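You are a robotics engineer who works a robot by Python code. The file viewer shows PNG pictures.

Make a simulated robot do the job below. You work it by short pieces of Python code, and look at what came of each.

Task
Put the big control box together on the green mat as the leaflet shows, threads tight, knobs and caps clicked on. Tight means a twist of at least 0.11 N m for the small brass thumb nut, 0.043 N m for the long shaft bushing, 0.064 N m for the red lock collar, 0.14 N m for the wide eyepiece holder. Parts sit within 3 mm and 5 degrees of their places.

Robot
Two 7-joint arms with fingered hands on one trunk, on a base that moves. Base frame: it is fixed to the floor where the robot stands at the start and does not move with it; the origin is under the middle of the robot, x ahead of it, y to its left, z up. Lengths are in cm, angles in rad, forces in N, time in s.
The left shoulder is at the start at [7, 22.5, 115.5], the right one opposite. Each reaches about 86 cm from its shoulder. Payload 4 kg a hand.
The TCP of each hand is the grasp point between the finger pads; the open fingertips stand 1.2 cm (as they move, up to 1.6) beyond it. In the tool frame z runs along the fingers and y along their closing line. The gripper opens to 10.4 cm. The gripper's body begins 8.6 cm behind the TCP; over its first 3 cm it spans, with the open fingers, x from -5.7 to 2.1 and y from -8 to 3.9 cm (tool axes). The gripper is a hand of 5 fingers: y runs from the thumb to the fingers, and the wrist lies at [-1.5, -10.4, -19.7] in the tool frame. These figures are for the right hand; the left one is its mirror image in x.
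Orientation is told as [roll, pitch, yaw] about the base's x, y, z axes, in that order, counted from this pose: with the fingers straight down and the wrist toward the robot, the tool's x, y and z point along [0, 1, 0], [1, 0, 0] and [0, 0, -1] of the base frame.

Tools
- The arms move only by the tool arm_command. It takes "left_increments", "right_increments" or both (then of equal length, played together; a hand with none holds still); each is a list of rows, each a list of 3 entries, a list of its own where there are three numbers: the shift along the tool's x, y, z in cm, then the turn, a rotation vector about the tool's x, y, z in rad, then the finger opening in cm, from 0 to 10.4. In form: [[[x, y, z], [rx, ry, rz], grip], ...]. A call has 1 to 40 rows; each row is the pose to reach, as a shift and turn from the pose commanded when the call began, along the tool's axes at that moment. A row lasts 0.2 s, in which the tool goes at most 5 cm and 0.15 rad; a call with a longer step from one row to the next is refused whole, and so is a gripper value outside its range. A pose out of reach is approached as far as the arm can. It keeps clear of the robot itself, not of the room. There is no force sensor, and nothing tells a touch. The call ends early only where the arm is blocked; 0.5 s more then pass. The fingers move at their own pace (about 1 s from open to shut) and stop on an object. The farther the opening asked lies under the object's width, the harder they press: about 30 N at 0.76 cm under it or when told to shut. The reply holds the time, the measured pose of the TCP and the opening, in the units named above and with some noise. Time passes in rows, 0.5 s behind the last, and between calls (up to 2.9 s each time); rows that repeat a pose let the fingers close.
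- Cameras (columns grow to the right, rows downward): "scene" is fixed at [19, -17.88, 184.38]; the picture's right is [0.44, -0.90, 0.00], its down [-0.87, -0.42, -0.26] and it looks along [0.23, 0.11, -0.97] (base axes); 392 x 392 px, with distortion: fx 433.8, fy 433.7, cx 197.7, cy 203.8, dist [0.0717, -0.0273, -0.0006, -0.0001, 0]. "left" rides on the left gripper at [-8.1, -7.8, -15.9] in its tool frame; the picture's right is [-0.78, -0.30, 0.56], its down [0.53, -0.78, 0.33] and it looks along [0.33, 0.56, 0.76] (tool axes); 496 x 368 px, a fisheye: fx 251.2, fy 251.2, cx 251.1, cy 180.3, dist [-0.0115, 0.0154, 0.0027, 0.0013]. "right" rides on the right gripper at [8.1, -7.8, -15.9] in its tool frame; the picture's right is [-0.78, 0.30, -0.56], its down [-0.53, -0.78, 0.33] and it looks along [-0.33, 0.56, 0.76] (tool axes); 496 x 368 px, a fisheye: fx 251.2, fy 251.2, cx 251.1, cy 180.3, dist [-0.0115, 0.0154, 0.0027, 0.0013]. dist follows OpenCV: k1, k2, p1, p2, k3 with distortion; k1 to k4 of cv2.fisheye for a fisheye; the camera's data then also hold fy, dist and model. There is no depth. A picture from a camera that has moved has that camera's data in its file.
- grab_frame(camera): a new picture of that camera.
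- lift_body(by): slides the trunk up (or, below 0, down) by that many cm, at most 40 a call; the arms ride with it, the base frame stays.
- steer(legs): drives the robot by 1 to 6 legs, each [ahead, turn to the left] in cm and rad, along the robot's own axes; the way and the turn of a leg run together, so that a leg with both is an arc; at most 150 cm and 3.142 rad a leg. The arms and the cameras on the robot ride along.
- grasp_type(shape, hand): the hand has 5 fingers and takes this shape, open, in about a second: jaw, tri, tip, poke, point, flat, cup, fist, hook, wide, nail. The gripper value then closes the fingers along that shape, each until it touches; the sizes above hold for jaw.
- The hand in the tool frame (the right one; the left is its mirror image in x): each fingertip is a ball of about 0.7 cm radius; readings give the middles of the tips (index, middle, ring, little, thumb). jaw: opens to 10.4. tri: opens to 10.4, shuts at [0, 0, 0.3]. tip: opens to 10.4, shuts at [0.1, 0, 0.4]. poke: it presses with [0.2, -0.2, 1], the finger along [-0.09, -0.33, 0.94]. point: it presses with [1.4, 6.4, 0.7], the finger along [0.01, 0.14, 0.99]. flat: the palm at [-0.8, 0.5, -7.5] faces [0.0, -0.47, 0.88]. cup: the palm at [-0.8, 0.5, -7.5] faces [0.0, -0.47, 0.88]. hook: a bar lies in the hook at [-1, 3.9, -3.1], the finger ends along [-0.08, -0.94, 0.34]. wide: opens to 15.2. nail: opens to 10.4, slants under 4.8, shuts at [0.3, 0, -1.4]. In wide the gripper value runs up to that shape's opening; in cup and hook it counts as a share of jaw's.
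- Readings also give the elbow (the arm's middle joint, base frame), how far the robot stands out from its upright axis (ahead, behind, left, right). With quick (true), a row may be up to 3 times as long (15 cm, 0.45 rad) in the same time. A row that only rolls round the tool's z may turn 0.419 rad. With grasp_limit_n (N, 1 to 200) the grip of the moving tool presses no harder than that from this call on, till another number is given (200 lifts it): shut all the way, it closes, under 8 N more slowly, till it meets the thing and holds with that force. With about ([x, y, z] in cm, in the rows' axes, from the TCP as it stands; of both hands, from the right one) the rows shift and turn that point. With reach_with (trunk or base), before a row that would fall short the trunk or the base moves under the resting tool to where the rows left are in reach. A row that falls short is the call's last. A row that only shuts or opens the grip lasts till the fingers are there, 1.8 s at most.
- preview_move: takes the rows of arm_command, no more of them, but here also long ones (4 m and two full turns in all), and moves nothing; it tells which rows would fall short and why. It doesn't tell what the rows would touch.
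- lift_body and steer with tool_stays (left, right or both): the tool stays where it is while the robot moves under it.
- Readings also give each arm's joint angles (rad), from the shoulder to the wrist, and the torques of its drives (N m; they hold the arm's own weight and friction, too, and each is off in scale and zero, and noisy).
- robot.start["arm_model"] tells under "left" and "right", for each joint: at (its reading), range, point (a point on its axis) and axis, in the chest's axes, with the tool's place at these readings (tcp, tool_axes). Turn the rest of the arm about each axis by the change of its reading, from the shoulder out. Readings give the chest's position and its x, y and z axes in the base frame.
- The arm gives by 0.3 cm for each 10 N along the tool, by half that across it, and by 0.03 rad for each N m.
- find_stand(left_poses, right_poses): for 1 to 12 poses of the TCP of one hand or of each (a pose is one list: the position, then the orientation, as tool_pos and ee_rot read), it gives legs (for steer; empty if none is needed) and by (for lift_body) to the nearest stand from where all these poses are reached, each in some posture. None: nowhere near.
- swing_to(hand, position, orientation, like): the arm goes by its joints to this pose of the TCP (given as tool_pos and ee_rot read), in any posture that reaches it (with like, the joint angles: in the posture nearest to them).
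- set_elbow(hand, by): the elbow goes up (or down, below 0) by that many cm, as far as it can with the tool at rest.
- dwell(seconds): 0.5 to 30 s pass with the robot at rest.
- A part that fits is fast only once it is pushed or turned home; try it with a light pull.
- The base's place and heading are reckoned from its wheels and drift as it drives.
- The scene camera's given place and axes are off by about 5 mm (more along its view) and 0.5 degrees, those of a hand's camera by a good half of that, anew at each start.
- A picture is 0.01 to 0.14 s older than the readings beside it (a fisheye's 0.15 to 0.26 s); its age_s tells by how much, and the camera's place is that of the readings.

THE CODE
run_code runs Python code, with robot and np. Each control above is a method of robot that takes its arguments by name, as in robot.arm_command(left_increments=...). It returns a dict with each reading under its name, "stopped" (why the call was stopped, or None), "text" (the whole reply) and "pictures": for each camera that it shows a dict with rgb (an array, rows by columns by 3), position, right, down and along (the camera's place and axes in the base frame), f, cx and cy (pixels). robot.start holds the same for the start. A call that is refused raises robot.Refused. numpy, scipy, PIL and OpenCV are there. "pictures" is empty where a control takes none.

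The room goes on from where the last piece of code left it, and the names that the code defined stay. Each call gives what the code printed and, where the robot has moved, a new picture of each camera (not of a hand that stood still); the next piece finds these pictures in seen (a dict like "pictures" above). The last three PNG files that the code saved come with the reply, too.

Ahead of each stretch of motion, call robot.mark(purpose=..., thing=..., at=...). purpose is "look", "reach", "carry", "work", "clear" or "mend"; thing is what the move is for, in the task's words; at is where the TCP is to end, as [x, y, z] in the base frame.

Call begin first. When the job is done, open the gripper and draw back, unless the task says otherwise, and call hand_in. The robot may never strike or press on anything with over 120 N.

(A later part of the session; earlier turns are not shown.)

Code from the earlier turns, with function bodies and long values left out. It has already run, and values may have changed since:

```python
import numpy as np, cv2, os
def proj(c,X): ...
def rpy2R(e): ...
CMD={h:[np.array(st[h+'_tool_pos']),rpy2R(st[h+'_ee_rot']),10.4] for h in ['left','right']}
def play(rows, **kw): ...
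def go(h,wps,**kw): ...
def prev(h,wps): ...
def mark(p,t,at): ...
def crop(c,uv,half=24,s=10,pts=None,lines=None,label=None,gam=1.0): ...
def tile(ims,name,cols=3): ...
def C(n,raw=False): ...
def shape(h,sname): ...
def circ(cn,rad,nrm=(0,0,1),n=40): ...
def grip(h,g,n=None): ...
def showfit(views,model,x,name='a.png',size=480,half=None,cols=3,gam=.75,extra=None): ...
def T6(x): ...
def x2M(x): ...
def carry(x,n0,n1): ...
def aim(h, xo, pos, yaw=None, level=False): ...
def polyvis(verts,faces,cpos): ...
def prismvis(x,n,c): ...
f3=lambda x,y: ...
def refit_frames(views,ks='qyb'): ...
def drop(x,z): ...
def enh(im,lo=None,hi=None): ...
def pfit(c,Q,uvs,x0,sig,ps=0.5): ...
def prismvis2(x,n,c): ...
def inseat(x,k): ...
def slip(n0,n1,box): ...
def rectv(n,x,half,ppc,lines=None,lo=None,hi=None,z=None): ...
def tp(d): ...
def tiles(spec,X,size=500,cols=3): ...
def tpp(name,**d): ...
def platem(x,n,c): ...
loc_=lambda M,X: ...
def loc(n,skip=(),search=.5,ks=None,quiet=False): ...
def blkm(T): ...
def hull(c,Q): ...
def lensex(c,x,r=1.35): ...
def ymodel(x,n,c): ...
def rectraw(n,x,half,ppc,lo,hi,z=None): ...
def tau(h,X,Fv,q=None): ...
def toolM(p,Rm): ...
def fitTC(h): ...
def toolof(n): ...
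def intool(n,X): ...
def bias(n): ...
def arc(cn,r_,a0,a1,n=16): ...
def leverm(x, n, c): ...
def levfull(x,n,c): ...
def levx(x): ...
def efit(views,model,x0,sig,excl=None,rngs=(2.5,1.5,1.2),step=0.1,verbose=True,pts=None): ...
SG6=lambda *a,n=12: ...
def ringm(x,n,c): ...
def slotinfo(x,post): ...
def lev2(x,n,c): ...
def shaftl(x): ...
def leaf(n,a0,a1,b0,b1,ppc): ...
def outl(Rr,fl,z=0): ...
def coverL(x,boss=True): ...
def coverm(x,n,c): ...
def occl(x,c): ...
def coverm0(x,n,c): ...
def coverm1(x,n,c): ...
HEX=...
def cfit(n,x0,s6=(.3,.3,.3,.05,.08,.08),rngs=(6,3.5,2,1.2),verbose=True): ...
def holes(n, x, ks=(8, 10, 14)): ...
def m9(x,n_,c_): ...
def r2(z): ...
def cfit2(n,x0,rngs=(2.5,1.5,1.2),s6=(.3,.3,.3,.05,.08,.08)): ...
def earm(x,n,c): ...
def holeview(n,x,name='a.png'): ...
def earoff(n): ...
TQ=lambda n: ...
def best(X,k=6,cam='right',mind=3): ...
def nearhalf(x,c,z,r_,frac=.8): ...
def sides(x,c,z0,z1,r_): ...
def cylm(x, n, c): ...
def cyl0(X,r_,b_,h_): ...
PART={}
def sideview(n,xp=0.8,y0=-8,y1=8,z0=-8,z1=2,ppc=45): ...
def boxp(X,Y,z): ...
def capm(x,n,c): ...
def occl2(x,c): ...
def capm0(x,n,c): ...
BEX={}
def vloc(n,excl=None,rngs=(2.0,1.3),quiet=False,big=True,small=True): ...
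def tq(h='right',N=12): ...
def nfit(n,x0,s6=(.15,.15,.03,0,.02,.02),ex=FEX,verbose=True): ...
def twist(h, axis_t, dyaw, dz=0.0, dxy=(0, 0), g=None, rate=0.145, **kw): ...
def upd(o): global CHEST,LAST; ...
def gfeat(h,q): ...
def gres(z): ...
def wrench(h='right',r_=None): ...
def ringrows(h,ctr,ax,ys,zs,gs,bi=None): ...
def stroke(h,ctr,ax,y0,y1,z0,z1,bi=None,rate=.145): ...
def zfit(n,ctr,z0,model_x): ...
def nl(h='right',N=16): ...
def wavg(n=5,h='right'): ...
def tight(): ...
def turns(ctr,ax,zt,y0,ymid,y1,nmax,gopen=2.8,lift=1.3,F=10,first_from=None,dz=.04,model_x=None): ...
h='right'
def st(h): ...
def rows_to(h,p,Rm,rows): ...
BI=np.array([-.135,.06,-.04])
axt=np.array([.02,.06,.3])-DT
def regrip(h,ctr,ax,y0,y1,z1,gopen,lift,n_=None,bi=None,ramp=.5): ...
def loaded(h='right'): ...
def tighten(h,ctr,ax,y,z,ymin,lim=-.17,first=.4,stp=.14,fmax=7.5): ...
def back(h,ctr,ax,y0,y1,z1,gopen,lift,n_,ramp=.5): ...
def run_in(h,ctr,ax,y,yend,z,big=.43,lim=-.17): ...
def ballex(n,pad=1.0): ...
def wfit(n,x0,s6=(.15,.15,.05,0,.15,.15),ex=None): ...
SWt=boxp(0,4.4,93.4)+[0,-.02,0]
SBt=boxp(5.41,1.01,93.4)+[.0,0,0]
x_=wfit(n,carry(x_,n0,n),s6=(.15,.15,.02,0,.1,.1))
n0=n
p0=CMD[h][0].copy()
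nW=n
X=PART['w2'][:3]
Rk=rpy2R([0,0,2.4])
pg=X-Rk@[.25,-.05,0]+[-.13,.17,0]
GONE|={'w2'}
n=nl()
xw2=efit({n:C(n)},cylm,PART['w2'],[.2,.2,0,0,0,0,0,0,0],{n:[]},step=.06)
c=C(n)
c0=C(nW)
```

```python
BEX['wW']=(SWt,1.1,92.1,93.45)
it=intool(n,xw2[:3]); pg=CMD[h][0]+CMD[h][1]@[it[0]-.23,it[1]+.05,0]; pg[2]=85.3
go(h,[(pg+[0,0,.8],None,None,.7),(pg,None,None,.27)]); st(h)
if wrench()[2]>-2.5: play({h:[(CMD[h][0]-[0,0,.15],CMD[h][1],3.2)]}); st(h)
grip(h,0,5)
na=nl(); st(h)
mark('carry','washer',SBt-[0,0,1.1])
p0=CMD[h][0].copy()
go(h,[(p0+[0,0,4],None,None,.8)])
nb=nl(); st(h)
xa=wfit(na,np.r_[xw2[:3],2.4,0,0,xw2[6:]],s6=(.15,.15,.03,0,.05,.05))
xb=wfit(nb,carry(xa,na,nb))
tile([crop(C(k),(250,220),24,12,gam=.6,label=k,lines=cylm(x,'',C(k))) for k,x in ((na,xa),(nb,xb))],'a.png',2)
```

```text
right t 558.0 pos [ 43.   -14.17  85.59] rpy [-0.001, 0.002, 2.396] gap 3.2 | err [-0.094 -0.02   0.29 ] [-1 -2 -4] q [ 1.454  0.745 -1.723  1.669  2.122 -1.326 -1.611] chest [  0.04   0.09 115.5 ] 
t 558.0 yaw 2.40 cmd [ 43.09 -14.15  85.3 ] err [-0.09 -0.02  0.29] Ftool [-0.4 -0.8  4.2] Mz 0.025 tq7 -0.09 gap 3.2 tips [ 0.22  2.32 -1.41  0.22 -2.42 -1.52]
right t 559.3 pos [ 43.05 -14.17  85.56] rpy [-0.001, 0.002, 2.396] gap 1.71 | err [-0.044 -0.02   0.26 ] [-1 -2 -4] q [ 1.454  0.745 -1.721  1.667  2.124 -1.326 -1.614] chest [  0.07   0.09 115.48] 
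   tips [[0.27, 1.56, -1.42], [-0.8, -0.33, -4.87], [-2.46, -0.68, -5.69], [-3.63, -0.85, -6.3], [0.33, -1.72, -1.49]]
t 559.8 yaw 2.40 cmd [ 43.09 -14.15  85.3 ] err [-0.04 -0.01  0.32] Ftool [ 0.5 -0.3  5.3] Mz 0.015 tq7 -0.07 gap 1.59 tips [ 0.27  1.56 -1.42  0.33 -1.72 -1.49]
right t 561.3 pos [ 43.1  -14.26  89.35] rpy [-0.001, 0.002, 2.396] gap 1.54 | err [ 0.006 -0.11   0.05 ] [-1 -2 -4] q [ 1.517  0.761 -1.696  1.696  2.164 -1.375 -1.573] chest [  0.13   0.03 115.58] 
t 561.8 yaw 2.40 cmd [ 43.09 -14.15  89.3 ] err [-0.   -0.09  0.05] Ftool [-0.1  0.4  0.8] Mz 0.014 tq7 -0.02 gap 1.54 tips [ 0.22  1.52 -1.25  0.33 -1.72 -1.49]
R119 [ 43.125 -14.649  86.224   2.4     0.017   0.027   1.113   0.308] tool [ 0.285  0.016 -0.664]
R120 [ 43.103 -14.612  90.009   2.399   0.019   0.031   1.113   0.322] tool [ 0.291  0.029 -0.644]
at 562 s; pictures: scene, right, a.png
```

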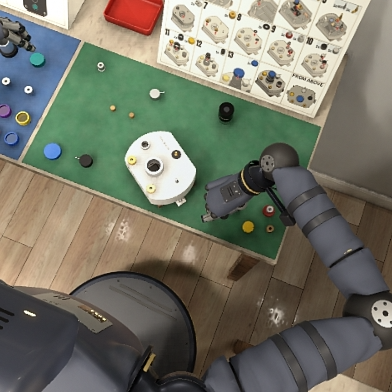

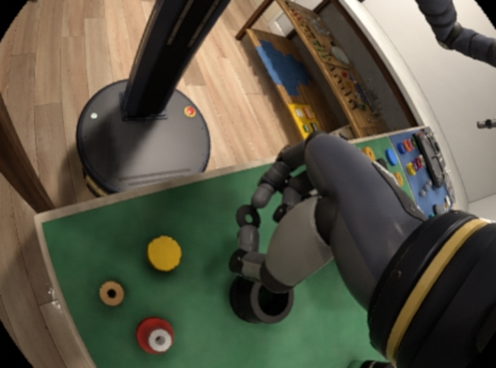

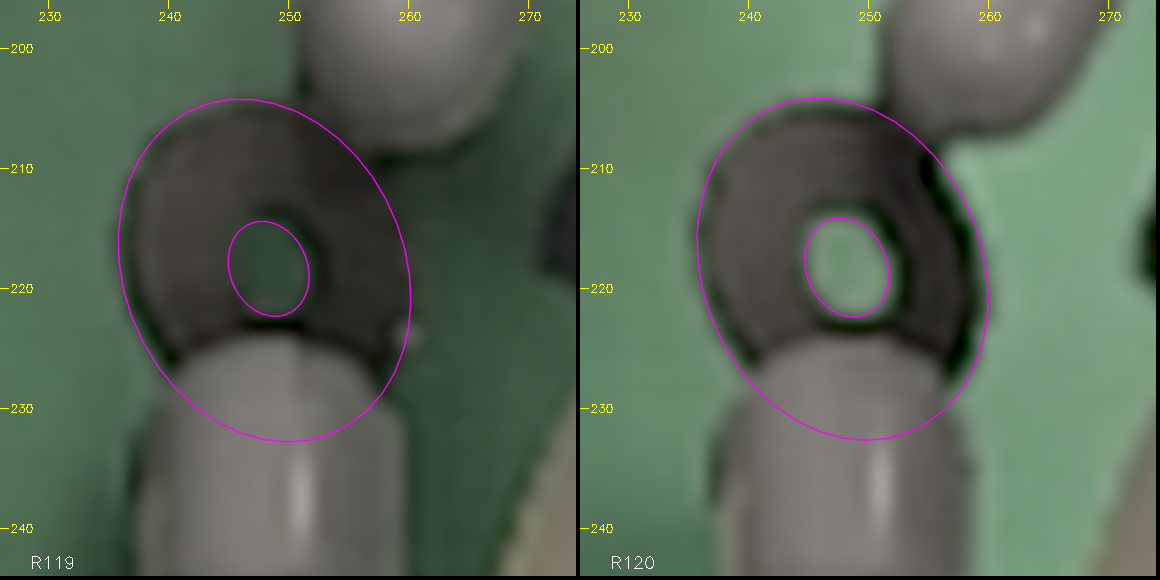

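```python
xb[4:6]=0
pt,Rt=aim(h,xb,SBt+[0,0,.8],3.2); pt+=[-.05,-.1,0]
go(h,[(np.array([43.6,-11,93.5]),[0,0,2.65],None,2.5),(pt+[-.3,-2.5,1.0],[0,0,3.1],None,2.5),(pt,Rt,None,1.0)])
n=nl(); vloc(n); st(h)
x_=wfit(n,carry(xb,nb,n),s6=(.15,.15,.02,0,.05,.05)); print(x_[:3]-SBt,carry(xb,nb,n)[:3]-SBt)
c=C(n); tile([crop(c,(243,221),24,16,lines=cylm(x_,'',c)+[(circ(SBt,.28),1),(circ(SBt-[0,0,1.27],.33),1)],gam=.8)],'a.png')
```

```text
right t 564.1 pos [44.49 -1.84 93.48] rpy [0.003, 0.0, -3.081] gap 1.54 | err [ 0.02  -0.093 -0.011] [-3  0  1] q [ 1.583  0.19  -1.663  1.323  2.176 -1.796 -2.028] chest [ -0.01   0.18 115.51] 
R121 vloc 295 0 [-0.11   0.008 -0.092] [-1.148 -1.286 -2.275] rms 0.26
t 564.6 yaw -3.08 cmd [44.47 -1.75 93.49] err [-0.01 -0.13 -0.02] Ftool [ 0.2 -0.   0.1] Mz -0.052 tq7 0.02 gap 1.54 tips [ 0.22  1.52 -1.25  0.33 -1.72 -1.49]
R121 [44.722 -2.261 94.124 -3.08   0.042  0.045  1.113  0.337] tool [ 0.278  0.031 -0.634]
[-0.136 -0.3    0.724] [-0.133 -0.312  0.734]
at 565 s; pictures: scene, right, a.png
```

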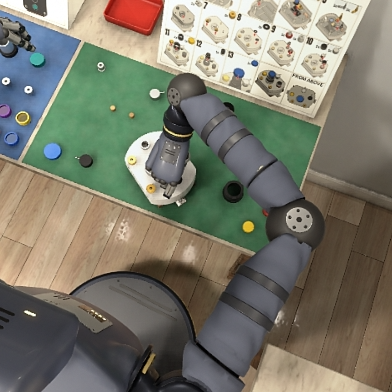

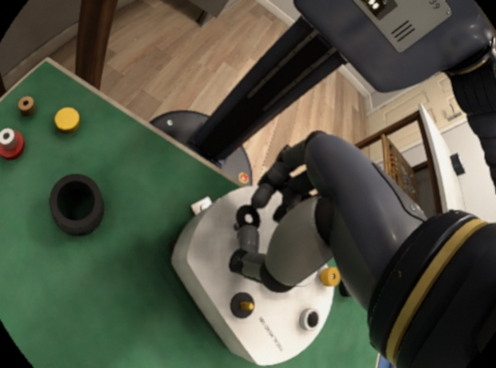

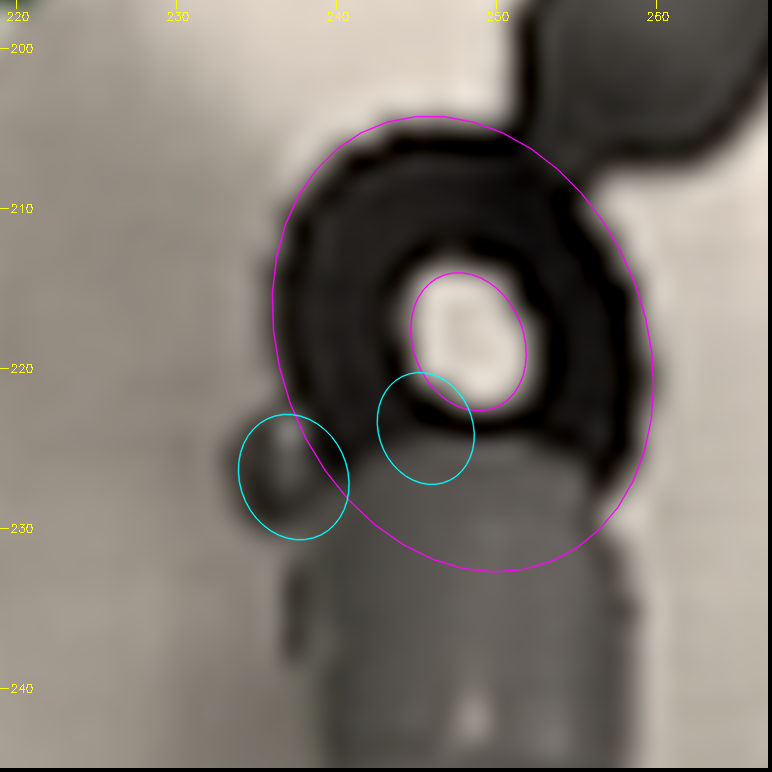

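```python
p0=CMD[h][0].copy()
go(h,[(p0+[.16,.27,-.3],None,None,.25),(p0+[.16,.27,-.6],None,None,.2)])
n0=n; n=nl(); vloc(n); st(h)
x_=wfit(n,carry(x_,n0,n),s6=(.15,.15,.02,0,.03,.03)); print(x_[:3]-SBt)
c=C(n); tile([crop(c,(246,220),16,20,lines=cylm(x_,'',c)+[(circ(SBt,.28),1)],gam=.7),crop(c,(246,220),16,20,gam=.7)],'a.png')
```

```text
right t 565.6 pos [44.64 -1.38 92.78] rpy [0.003, 0.0, -3.083] gap 1.54 | err [ 0.01   0.097 -0.111] [-3  0 -1] q [ 1.573  0.178 -1.665  1.304  2.166 -1.791 -2.037] chest [ -0.03   0.07 115.52] 
R122 vloc 291 0 [-0.047  0.049  0.041] [-0.249 -0.069 -0.584] rms 0.23
t 566.1 yaw -3.08 cmd [44.63 -1.48 92.89] err [ 0.    0.11 -0.1 ] Ftool [ 0.4 -0.1 -0.1] Mz -0.034 tq7 0.02 gap 1.54 tips [ 0.22  1.52 -1.25  0.33 -1.72 -1.49]
R122 [44.948 -1.916 93.524 -3.079  0.038  0.031  1.113  0.339] tool [ 0.279  0.022 -0.628]
[0.091 0.046 0.124]
at 566 s; pictures: scene, right, a.png
```

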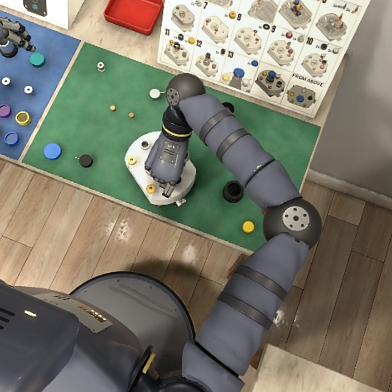

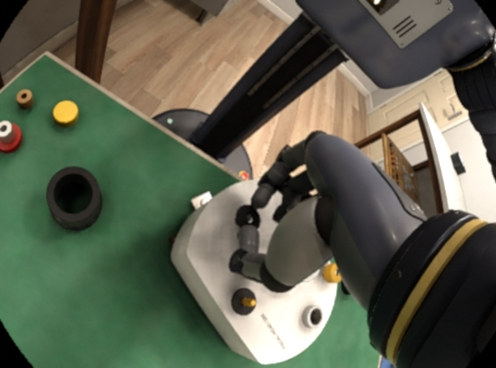

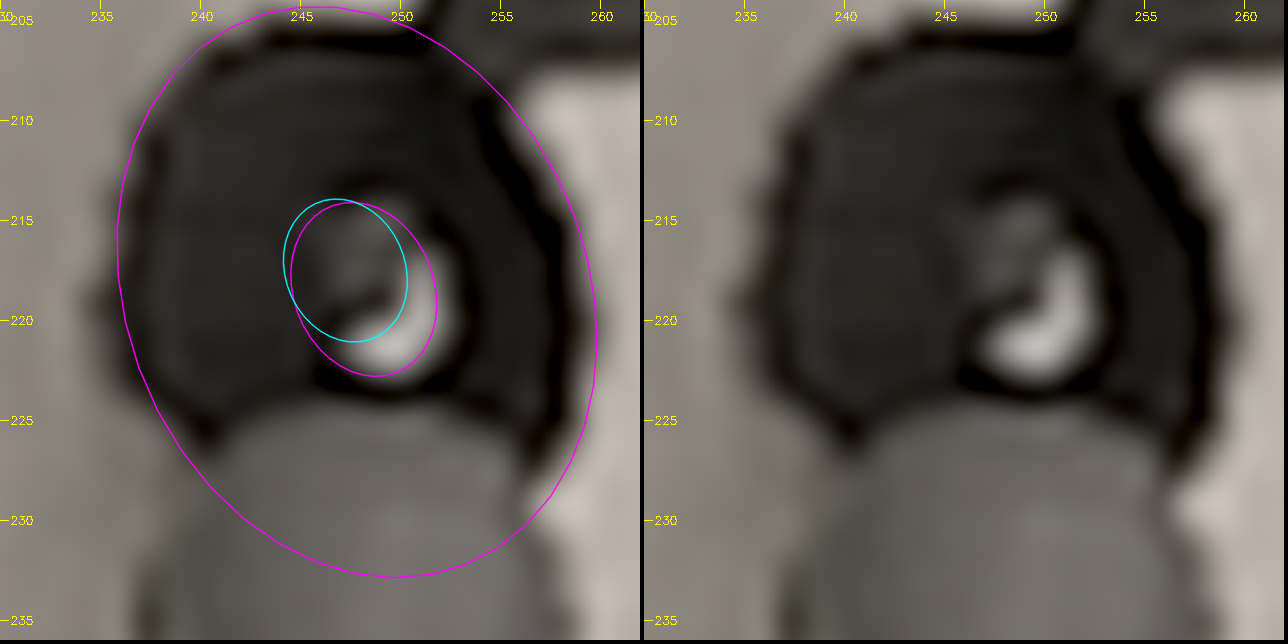

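```python
p0=CMD[h][0].copy()
go(h,[(p0+[-.09,-.1,0],None,None,.2),(p0+[-.09,-.1,-.4],None,None,.13)])
n0=n; n=nl(); vloc(n); st(h)
x_=wfit(n,carry(x_,n0,n),s6=(.15,.15,.02,0,.1,.1)); print(x_[:3]-SBt)
c=C(n); tile([crop(c,(246,220),16,20,lines=cylm(x_,'',c)+[(circ(SBt,.28),1)],gam=.7),crop(c,(246,220),16,20,gam=.7)],'a.png')
```

```text
right t 567.5 pos [44.59 -1.59 92.43] rpy [0.002, 0.0, -3.083] gap 1.54 | err [ 0.05  -0.013 -0.061] [-2  0 -1] q [ 1.564  0.182 -1.667  1.311  2.159 -1.785 -2.035] chest [ -0.03   0.07 115.52] 
R123 vloc 288 0 [0.02  0.044 0.06 ] [-0.484  1.118 -0.417] rms 0.23
t 568.0 yaw -3.08 cmd [44.54 -1.58 92.49] err [ 0.05 -0.01 -0.06] Ftool [-0.1 -0.2 -0. ] Mz 0.031 tq7 -0.04 gap 1.54 tips [ 0.22  1.52 -1.25  0.33 -1.72 -1.49]
R123 [44.85  -2.042 93.084 -3.08   0.041  0.012  1.113  0.288] tool [ 0.286  0.014 -0.627]
[-0.007 -0.081 -0.316]
at 568 s; pictures: scene, right, a.png
```

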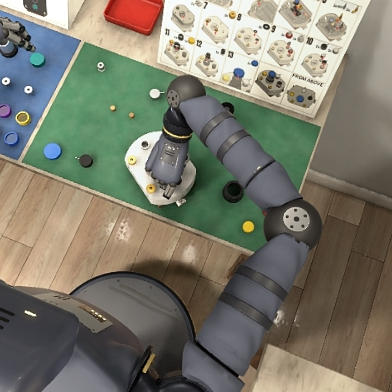

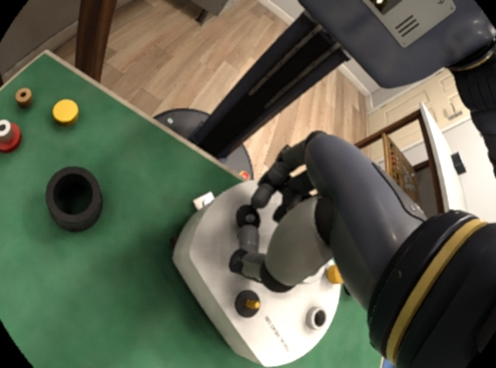

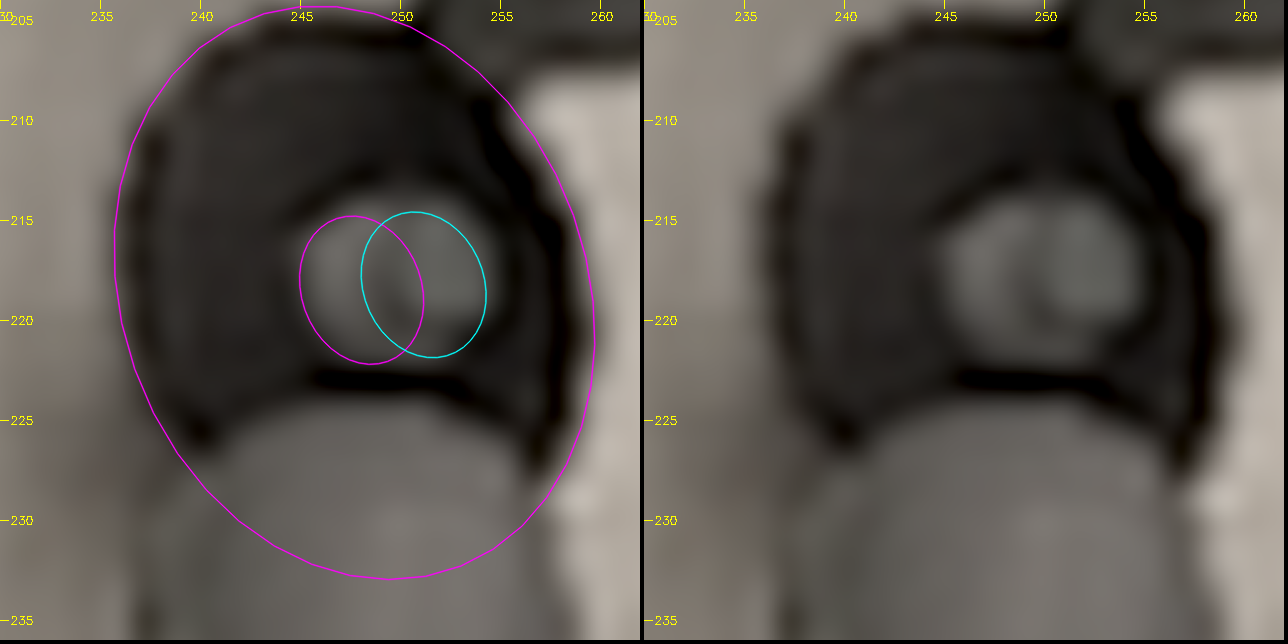

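```python
p0=CMD[h][0].copy()
go(h,[(p0+[0,.02,-.68],None,None,.25)]); st(h)
p0=CMD[h][0].copy()
mark('clear','washer',p0+[0,0,4])
go(h,[(p0,None,3.0),(p0+[0,0,2],None,3.2,1.0),(p0+[.5,-1.5,4.5],[0,0,2.95],3.2,2)])
n=nl(); vloc(n); nB=n; c0=C(n)
BEX['wB']=(SBt,1.1,92.1,93.45)
ims=[crop(c0,proj(c0,SBt-[0,0,1]),22,230/44,gam=.8,lines=[circ(np.r_[SBt[:2],92.22],1.11)],label=n)]
XC=np.array([48.8,-23.3,87.3]); XB=np.array([64,29.5,87.3])
for nm,X,bs in [('collar',XC,['R45','R71','R73','R118','R119','R120','R97','R100','R121','R53','R99']),('bush',XB,best(XB,10)+['L1','L2'])]:
    print(nm,bs)
    for k in bs:
        c=C(k); k_=251/np.linalg.norm(X-c['position']); ims.append(crop(c,proj(c,X),2.4*k_,115/(2.4*k_),label=nm+' '+k,gam=.9))
tile(ims,'a.png',6)
```

```text
right t 569.1 pos [44.59 -1.58 91.78] rpy [0.003, 0.002, -3.083] gap 1.54 | err [ 0.05  -0.023 -0.031] [-3 -2 -1] q [ 1.553  0.182 -1.67   1.307  2.149 -1.78  -2.042] chest [ -0.03   0.06 115.52] 
t 569.1 yaw -3.08 cmd [44.54 -1.56 91.81] err [ 0.05 -0.02 -0.03] Ftool [ 0.4 -0.3  0. ] Mz 0.061 tq7 -0.06 gap 1.54 tips [ 0.22  1.52 -1.25  0.33 -1.72 -1.49]
right t 571.2 pos [45.05 -3.22 96.38] rpy [-0.001, 0.002, 2.946] gap 3.13 | err [ 0.01  -0.163  0.069] [ 1 -2 -4] q [ 1.613  0.295 -1.621  1.377  2.239 -1.721 -1.826] chest [ -0.04   0.04 115.67] 
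R124 vloc 295 0 [0.019 0.03  0.035] [ 0.004  1.188 -0.186] rms 0.21
collar ['R45', 'R71', 'R73', 'R118', 'R119', 'R120', 'R97', 'R100', 'R121', 'R53', 'R99']
bush ['R23', 'R79', 'R93', 'R85', 'R91', 'R116', 'R5', 'R53', 'R8', 'R60', 'L1', 'L2']
at 572 s; pictures: scene, right, a.png
```

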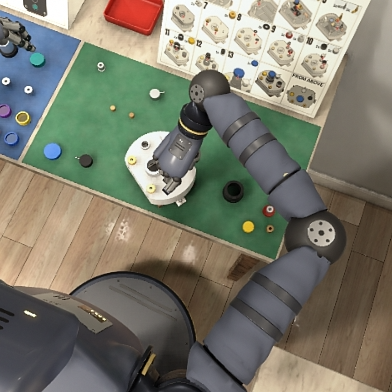

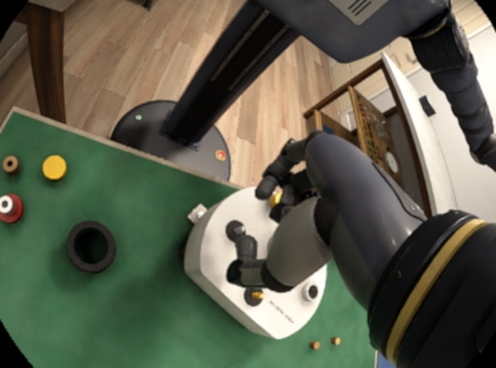

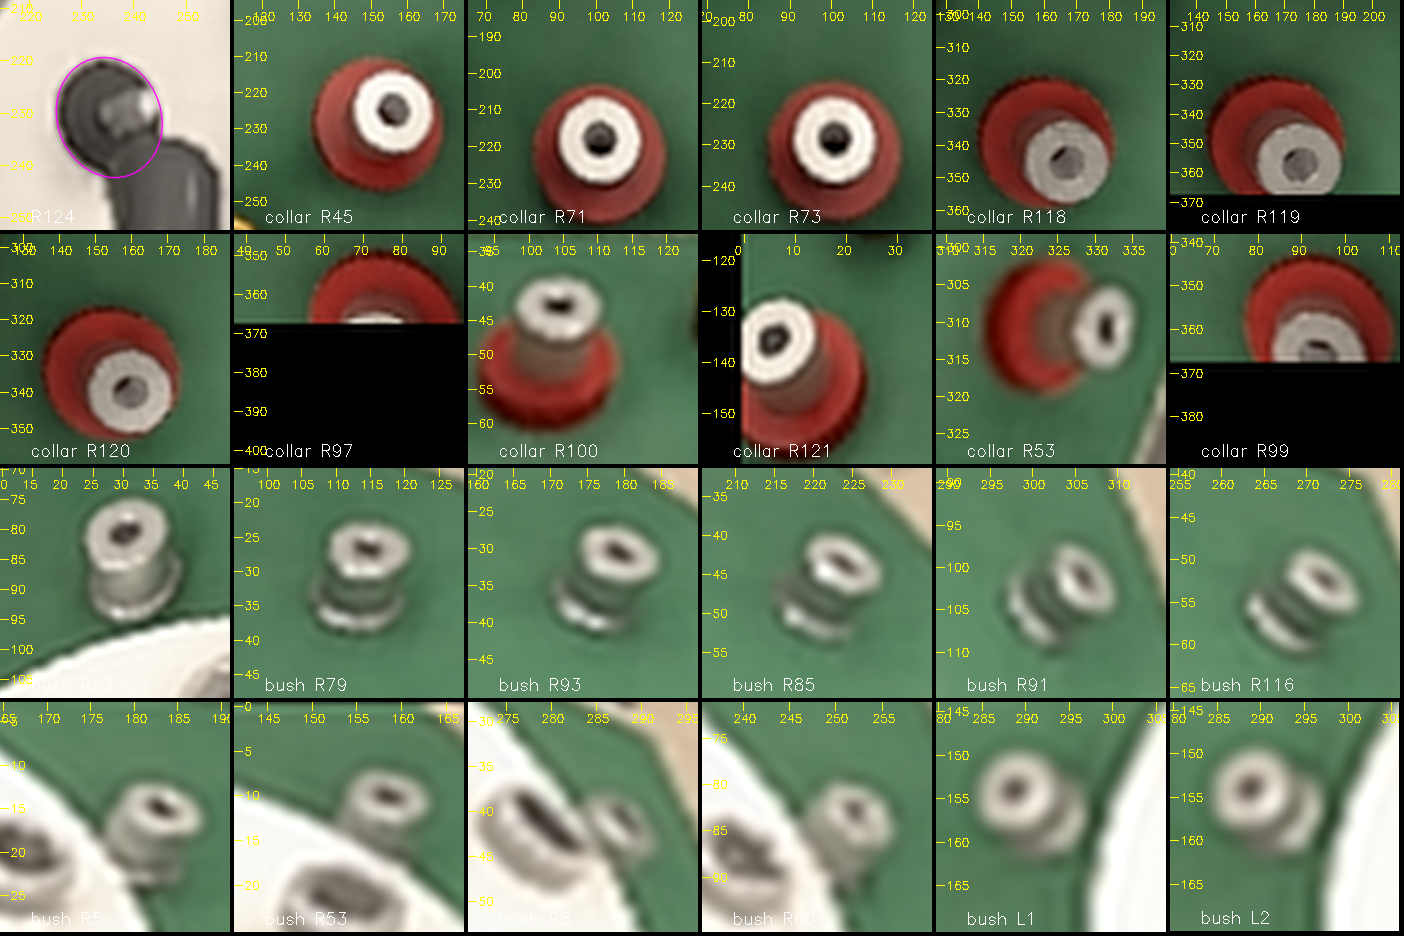

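```python
def farcut(x,c,z,r_,rb,z1):
    # the part of a flange's rim that the body (radius rb, up to z1) does not hide
    T=T6(x); Q=T(circ((0,0,z),r_,n=48)); poly=hull(c,T(np.vstack([circ((0,0,z),rb+.08),circ((0,0,z1),rb+.08)]))).astype(np.float32)
    return poly
def colm(x,n,c):
    # origin: top face; 6 neck r, 7 bore r, 8 neck length, 9 flange r, 10 whole height
    T=T6(x)
    return [T(circ((0,0,0),x[6])),T(circ((0,0,0),x[7])),nearhalf(x,c,-x[8],x[9],1.45),nearhalf(x,c,-x[10],x[9],.8)]+sides(x,c,-.3,-x[8]+.2,x[6])
vv=['R45','R71','R73','R118','R120','R100','R121','R53']; VW={k:C(k) for k in vv}
Xt,e=tp({'R45':(156.2,225),'R71':(100.7,218.5),'R100':(103.5,43),'R53':(331.7,311)}); print(Xt,e)
xcol=efit(VW,colm,np.r_[Xt,0,0,0,.82,.3,1.5,1.4,2.2],[.1,.1,.1,0,0,0,.1,.1,.3,.1,.2],step=.06)
showfit(VW,colm,xcol,size=300,cols=4)
vv=['R23','R79','R93','R85','R91','R116','L1']; VW={k:C(k) for k in vv}
Xt,e=tp({'R23':(30.6,80.7),'R79':(114.5,26.8),'R91':(306,101.3),'L1':(288.7,154)}); print(Xt,e)
xbu=efit(VW,colm,np.r_[Xt,0,0,0,.82,.3,1.7,1.0,2.0],[.1,.1,.1,0,0,0,.1,.1,.3,.1,.2],step=.06)
showfit(VW,colm,xbu,'b.png',size=300,cols=4)
```

```text
[ 49.5   -23.557  88.196] 0.6
fit [ 49.478 -23.514  88.266   0.      0.      0.      0.787   0.325   1.459   1.356   2.065] 
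  sd [0.002 0.002 0.006 0.    0.    0.    0.002 0.003 0.012 0.002 0.013] rms 0.67 n 2013
[64.888 29.632 87.569] 0.6
fit [64.8   29.581 87.647  0.     0.     0.     0.793  0.286  1.374  0.881  1.378] 
  sd [0.011 0.007 0.011 0.    0.    0.    0.005 0.009 0.011 0.007 0.012] rms 0.67 n 1454
at 572 s; pictures: a.png, b.png
```

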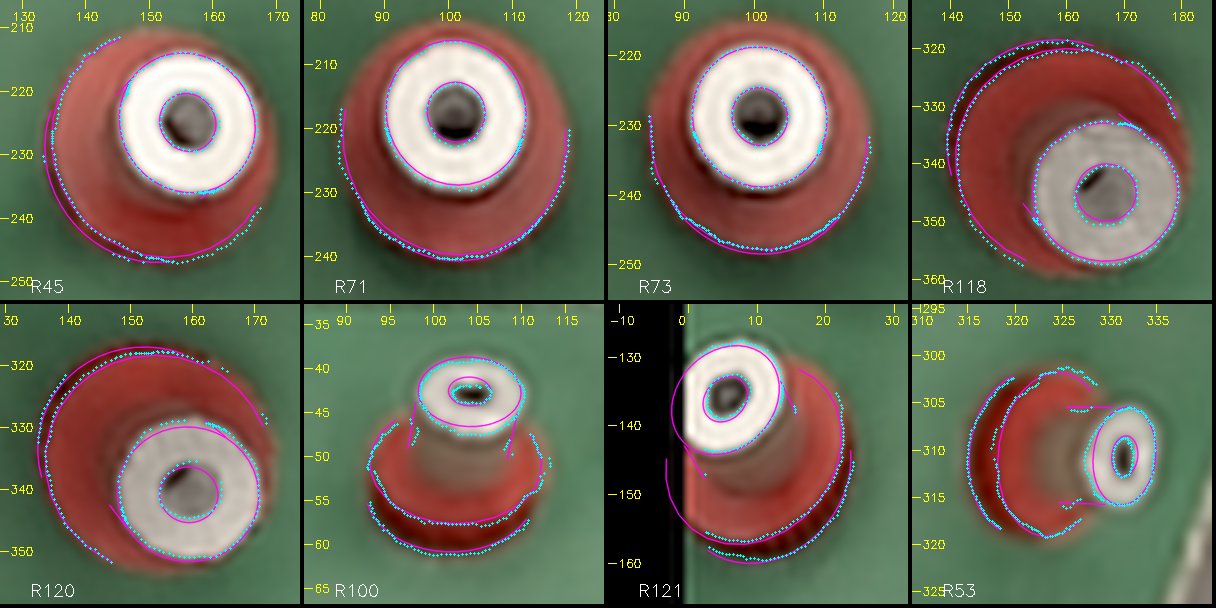

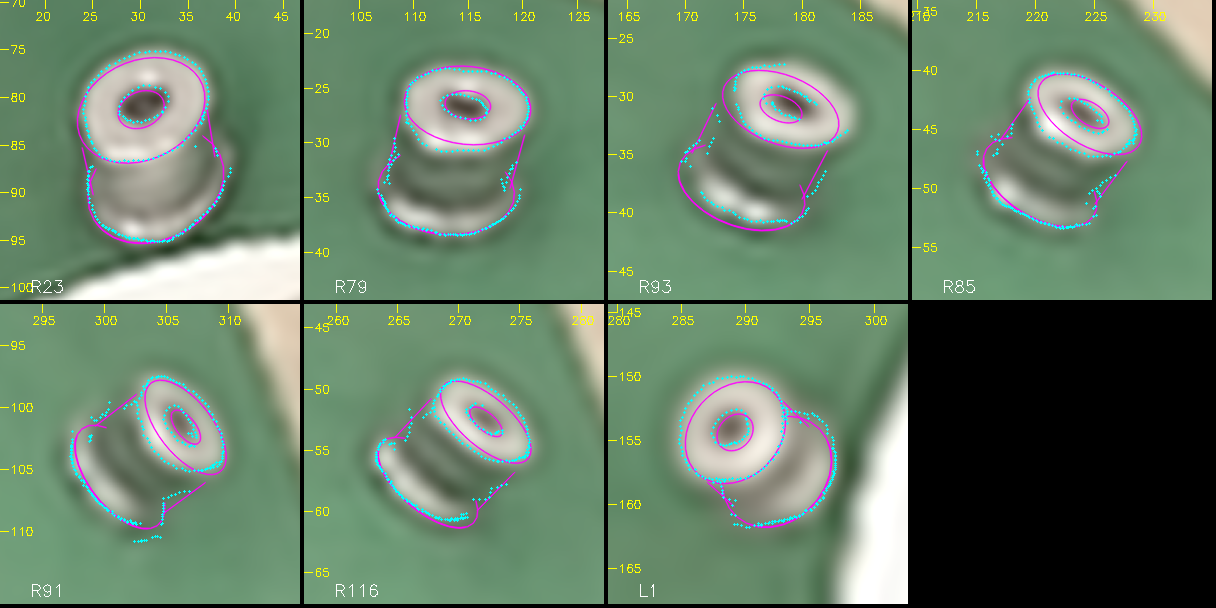

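```python
X=xcol[:3]; Rk=rpy2R([0,0,2.4]); pg=X-Rk@axt*[1,1,0]+BI
wps=[([47,-12,97],[0,0,2.65],5),(pg+[-.3,1,6],Rk,2.8),(pg+[0,0,2.3],None,2.6,2)]
pt=np.r_[SBt[:2],97]
ok=prev(h,wps+[(pg,None,None),(pg+[0,0,6],None,None),([47,-10,98],[0,0,3.2],None),(pt,[0,0,4.0],None),(pt-[0,0,2.7],None,None),(None,[0,0,2.5],None),(None,[0,0,1],None),(None,[0,0,-.5],None)])
if ok:
    mark('reach','red lock collar',X)
    shape(h,'tip')
    go(h,wps)
    n=nl(); loc(n); vloc(n)
    x_=efit({n:C(n)},colm,xcol,[.2,.2,0,0,0,0,0,0,0,0,0],{n:HEX},step=.06); print(bias(n),intool(n,x_[:3]))
    c=C(n); tile([crop(c,(238,222),40,9,lines=colm(x_,'',c),gam=.8)],'a.png')
```

```text
preview right every row is in reach
right t 572.6 pos [45.06 -3.22 96.36] rpy [0.001, 0.0, 2.947] gap 9.74 | err [ 0.02  -0.163  0.049] [-1  0 -3] q [ 1.613  0.293 -1.621  1.375  2.238 -1.723 -1.827] chest [ -0.03   0.04 115.67] 
   tips [[-0.03, 5.7, 0.32], [-0.79, -0.55, -4.68], [-2.44, -0.65, -5.61], [-3.65, -0.74, -6.23], [0.08, -5.81, 0.22]]
right t 575.0 pos [ 49.25 -23.42  90.54] rpy [0.0, 0.004, 2.397] gap 2.88 | err [-0.109 -0.054  0.014] [-3 -3 -3] q [ 1.546  0.805 -1.682  1.398  2.197 -1.6   -1.834] chest [  0.18   0.01 115.25] 
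R125 no feats
R125 vloc 192 0 [-0.003  0.032  0.015] [-1.665 -0.675  1.024] rms 0.25
fit [ 49.432 -23.497  88.266   0.      0.      0.      0.787   0.325   1.459   1.356   2.065] 
  sd [0.005 0.005 0.    0.    0.    0.    0.    0.    0.    0.    0.   ] rms 0.56 n 251
[-0.167  0.269 -0.044] [-0.035  0.177  2.303]
at 576 s; pictures: scene, right, a.png
```

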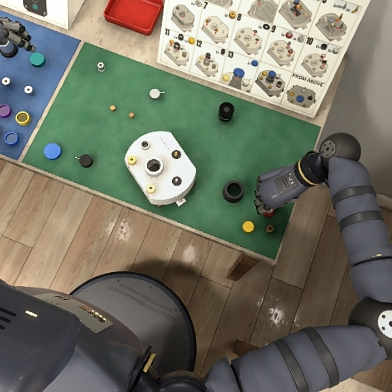

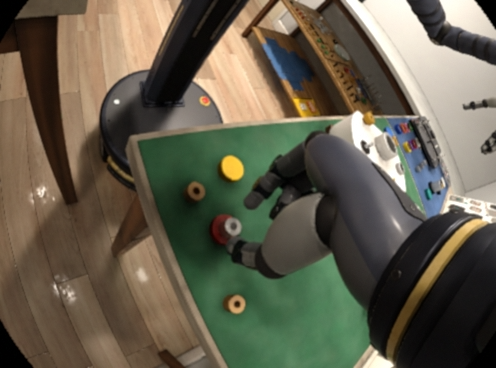

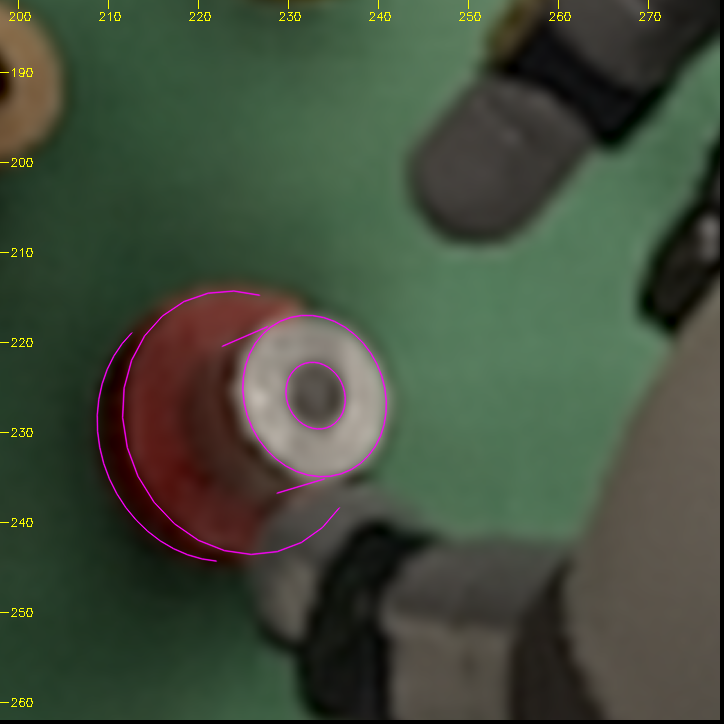

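```python
pg=CMD[h][0]+CMD[h][1]@(intool(n,x_[:3])-[0.02,.04,-.08])
go(h,[(pg,None,2.5,.9)]); st(h)
grip(h,0,8)
na=nl(); vloc(na)
mark('carry','red lock collar',SBt+[0,0,1])
go(h,[(pg+[0,0,1],None,None,.6),(pg+[-.3,1,5],None,None,2)])
nb=nl(); vloc(nb); st(h)
CEX=[[(224,231),(231,229),(237,228),(243,230.5),(247,234),(247,262),(224,262)]]
def kfit(n,x0,s6=(.15,.15,.03,0,.03,.03),ex=None,verbose=True):
    x=efit({n:C(n)},colm,x0,np.r_[s6,np.zeros(5)],{n:CEX if ex is None else ex},step=.05,verbose=False,rngs=(2,1.3,1.1))
    if verbose: print(n,x[:6],'tool',intool(n,x[:3]))
    return x
xa=kfit(na,np.r_[x_[:3],2.4,0,0,xcol[6:]],s6=(.2,.2,.02,0,.02,.02))
xb=kfit(nb,carry(xa,na,nb),s6=(.15,.15,.02,0,.08,.08))
tile([crop(C(k),(240,222),26,12,lines=colm(x,'',C(k)),gam=.7) for k,x in ((na,xa),(nb,xb))],'a.png')
```

```text
right t 576.6 pos [ 49.31 -23.42  88.17] rpy [0.0, 0.004, 2.397] gap 2.82 | err [ 0.014 -0.187  0.028] [-3 -3 -3] q [ 1.499  0.794 -1.684  1.384  2.173 -1.569 -1.859] chest [  0.2   -0.01 115.25] 
t 576.6 yaw 2.40 cmd [ 49.3  -23.23  88.14] err [ 0.01 -0.19  0.03] Ftool [ 0.1 -0.1  0. ] Mz -0.052 tq7 0.04 gap 2.82 tips [ 0.12  2.    0.48  0.03 -2.05  0.26]
right t 578.3 pos [ 49.31 -23.41  88.2 ] rpy [0.0, 0.004, 2.397] gap 1.53 | err [ 0.014 -0.177  0.058] [-3 -3 -3] q [ 1.499  0.796 -1.684  1.384  2.173 -1.569 -1.859] chest [  0.2   -0.   115.25] 
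   tips [[0.12, 1.18, 0.35], [-0.76, -0.35, -5.29], [-2.55, -0.64, -6.07], [-3.64, -0.85, -6.7], [0.0, -1.42, 0.21]]
R126 vloc 242 0 [ 0.059 -0.014 -0.013] [1.074 1.316 0.938] rms 0.32
right t 580.2 pos [ 48.94 -22.42  93.25] rpy [-0.002, 0.004, 2.397] gap 1.54 | err [-0.056 -0.187  0.108] [-1 -4 -3] q [ 1.564  0.803 -1.644  1.433  2.204 -1.623 -1.775] chest [ -0.06  -0.09 115.72] 
R127 vloc 110 0 [ 0.043  0.019 -0.009] [-1.091  2.511  0.69 ] rms 0.34
t 580.7 yaw 2.40 cmd [ 49.   -22.23  93.14] err [-0.06 -0.18  0.08] Ftool [-0.1  0.4  0.5] Mz 0.003 tq7 -0.01 gap 1.54 tips [ 0.12  1.18  0.35  0.11 -1.38  0.13]
R126 [ 49.389 -23.484  88.26    2.4    -0.013   0.009] tool [ 0.074  0.153 -0.088]
R127 [ 48.909 -22.454  93.217   2.398  -0.03    0.038] tool [ 0.143  0.144 -0.096]
at 581 s; pictures: scene, right, a.png
```

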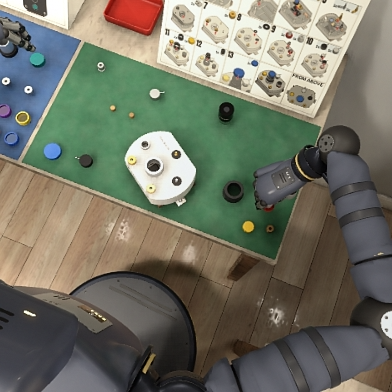

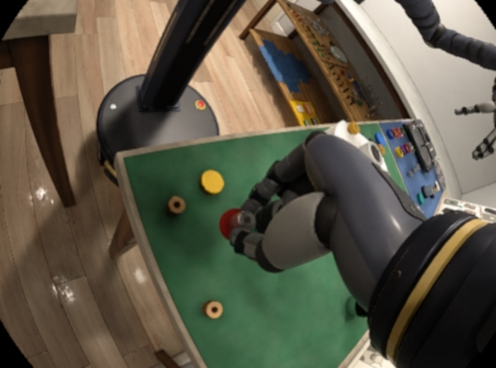

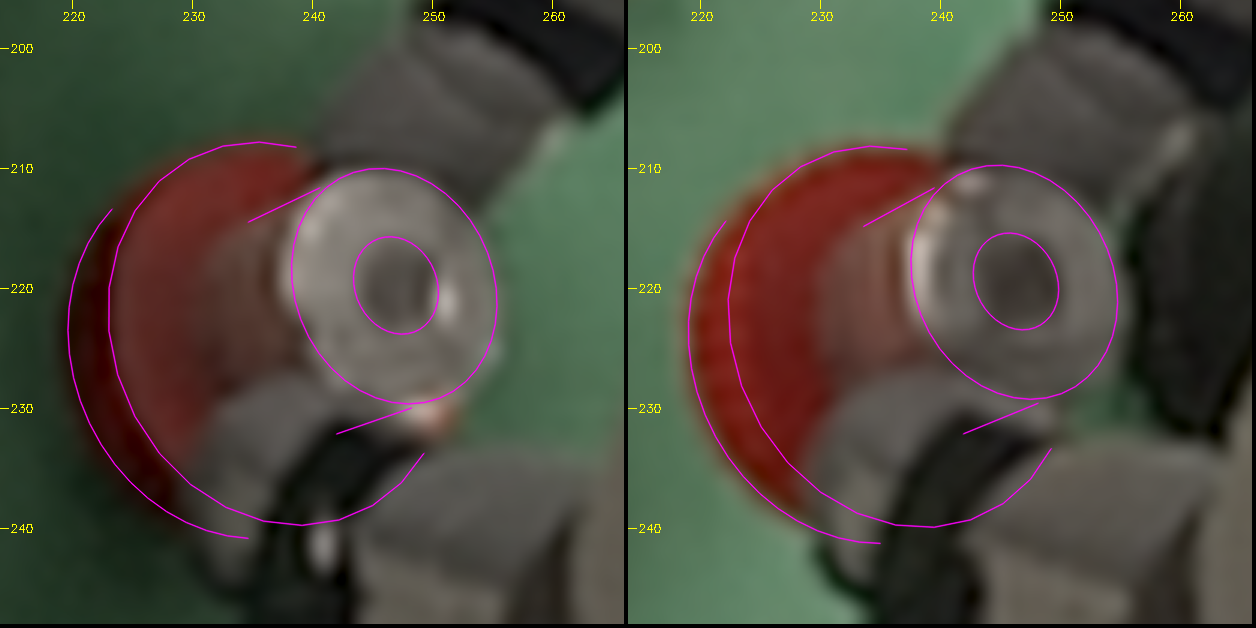

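```python
xk=xb.copy(); xk[4:6]*=.5; nk=nb
pt,Rt=aim(h,xk,SBt+[0,0,2.07+.9],4.0); pt+=[-.08,-.22,0]
go(h,[([47.5,-13,97.5],[0,0,3.05],None,3),(pt+[.4,-2,1.3],[0,0,3.85],None,3),(pt,Rt,None,1.0)])
n=nl(); vloc(n); st(h)
x_=kfit(n,carry(xk,nk,n),s6=(.15,.15,.02,0,.05,.05)); print(T6(x_)([0,0,-2.07])-SBt,T6(carry(xk,nk,n))([0,0,-2.07])-SBt)
c=C(n); tile([crop(c,(234,224),32,13,lines=colm(x_,'',c)+[(circ(SBt,.28),1),(circ(np.r_[SBt[:2],92.22],1.08),1)],gam=.7)],'a.png')
```

```text
right t 584.1 pos [44.57 -2.16 96.28] rpy [0.003, -0.005, -2.28] gap 1.54 | err [ 0.016 -0.059 -0.015] [-6  1  2] q [ 1.766  0.038 -1.817  1.361  2.084 -1.977 -2.697] chest [  0.09   0.01 115.27] 
R128 vloc 323 0 [-0.019 -0.023  0.008] [-1.564  1.973 -1.461] rms 0.26
t 584.6 yaw -2.28 cmd [44.55 -2.1  96.29] err [ 0.01 -0.08 -0.  ] Ftool [ 0.3  0.1 -0.3] Mz -0.037 tq7 0.01 gap 1.54 tips [ 0.12  1.18  0.35  0.11 -1.38  0.13]
R128 [44.881 -2.322 96.397 -2.276 -0.013  0.032] tool [ 0.132  0.13  -0.107]
[ 0.047 -0.293  0.929] [ 0.016 -0.344  0.916]
at 585 s; pictures: scene, right, a.png
```

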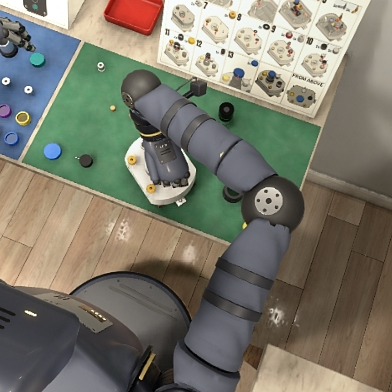

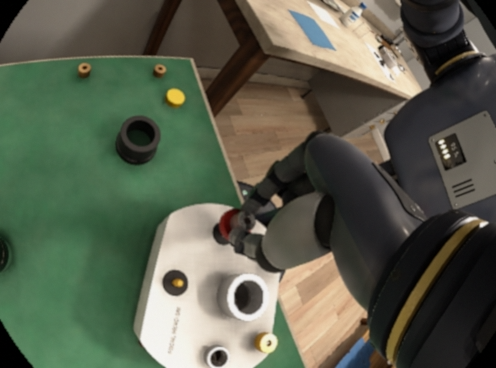

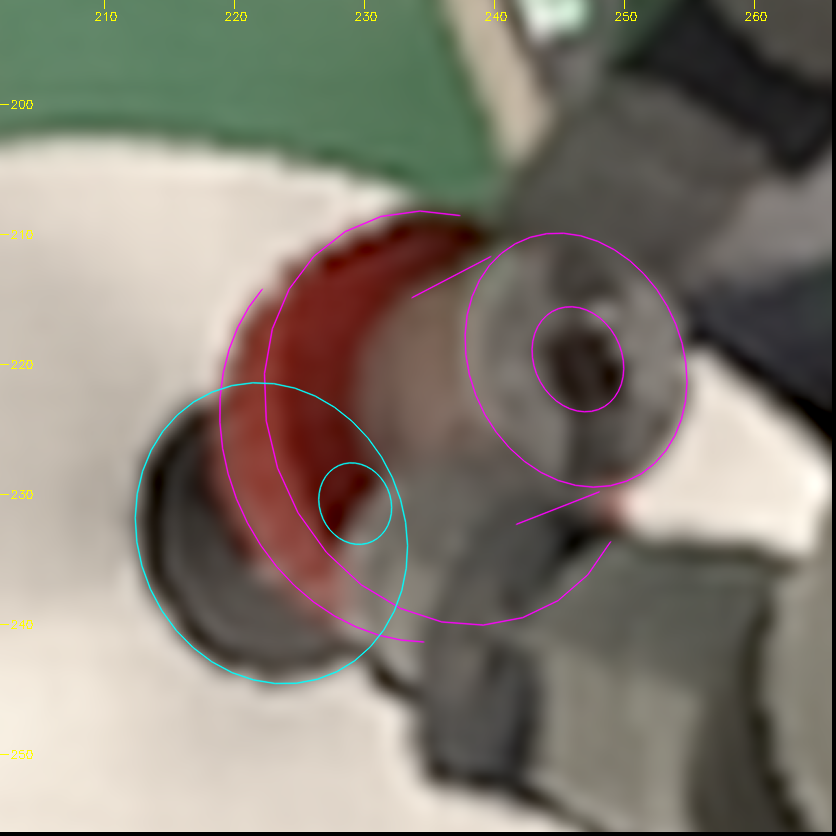

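```python
p0=CMD[h][0].copy()
go(h,[(p0+[-.04,.28,-.4],None,None,.3),(p0+[-.04,.28,-.75],None,None,.2)])
n0=n; n=nl(); vloc(n); st(h); xp=carry(x_,n0,n); xp[4:6]*=.7
x_=kfit(n,xp,s6=(.15,.15,.02,0,.04,.04)); print(T6(x_)([0,0,-2.07])-SBt,T6(xp)([0,0,-2.07])-SBt)
c=C(n); tile([crop(c,(234,224),28,15,lines=colm(x_,'',c)+[(circ(SBt,.28),1),(circ(np.r_[SBt[:2],92.22],1.08),1)],gam=.7)],'a.png')
```

```text
right t 585.8 pos [44.4  -1.91 95.47] rpy [0.001, -0.003, -2.28] gap 1.54 | err [-0.114 -0.089 -0.075] [-3  1  2] q [ 1.752  0.033 -1.82   1.36   2.073 -1.967 -2.691] chest [  0.08  -0.02 115.27] 
R129 vloc 307 0 [-0.017  0.033  0.005] [-2.663  2.359 -0.906] rms 0.24
t 586.3 yaw -2.28 cmd [44.51 -1.82 95.54] err [-0.1  -0.1  -0.06] Ftool [ 0.2 -0.1 -0.4] Mz -0.000 tq7 -0.03 gap 1.54 tips [ 0.12  1.18  0.35  0.11 -1.38  0.13]
R129 [44.735 -2.023 95.596 -2.276  0.08   0.065] tool [ 0.068  0.13  -0.099]
[ 0.092 -0.066  0.137] [-0.057 -0.052  0.135]
at 586 s; pictures: scene, right, a.png
```

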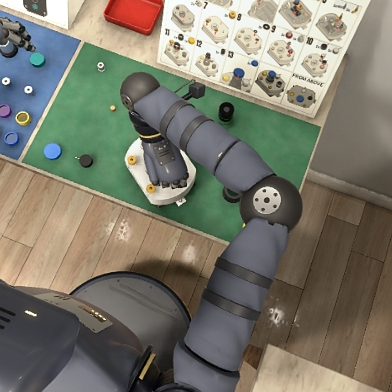

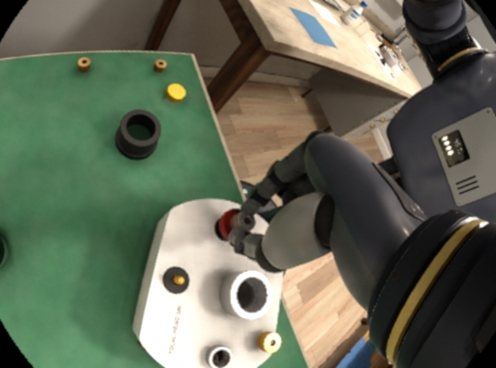

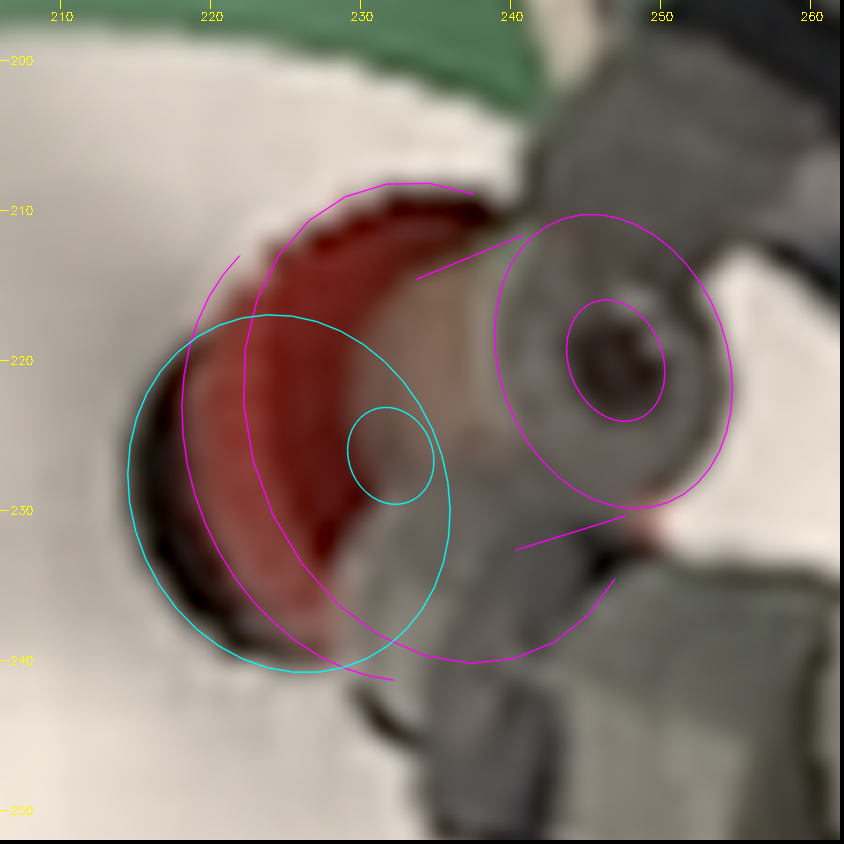

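```python
p0=CMD[h][0].copy(); x_=xp
go(h,[(p0+[.03,.06,-.08],None,None,.2),(p0+[.03,.06,-.6],None,None,.13)])
n0=n; n=nl(); vloc(n); st(h); xp=carry(x_,n0,n)
x_=kfit(n,xp,s6=(.15,.15,.02,0,.02,.02)); print(T6(x_)([0,0,-2.07])-SBt,T6(xp)([0,0,-2.07])-SBt)
tile([crop(C(k),(238,222),24,13,lines=colm(xp,'',C(n)) if k==n else None,gam=.7) for k in (n0,n)],'a.png')
```

```text
right t 587.6 pos [44.56 -1.77 94.97] rpy [0.001, -0.003, -2.28] gap 1.54 | err [ 0.016 -0.009  0.025] [-3  1  2] q [ 1.742  0.03  -1.824  1.354  2.065 -1.962 -2.695] chest [  0.08  -0.03 115.27] 
R130 vloc 295 0 [-0.032 -0.019  0.017] [-0.612  1.343 -1.685] rms 0.23
t 588.1 yaw -2.28 cmd [44.54 -1.76 94.94] err [ 0.02 -0.01  0.03] Ftool [ 0.2 -0.   0.3] Mz 0.029 tq7 -0.04 gap 1.54 tips [ 0.12  1.18  0.35  0.11 -1.38  0.13]
R130 [44.912 -1.95  95.082 -2.277 -0.012  0.004] tool [ 0.147  0.072 -0.116]
[ 0.04   0.034 -0.388] [ 0.021  0.025 -0.396]
at 588 s; pictures: scene, right, a.png
```

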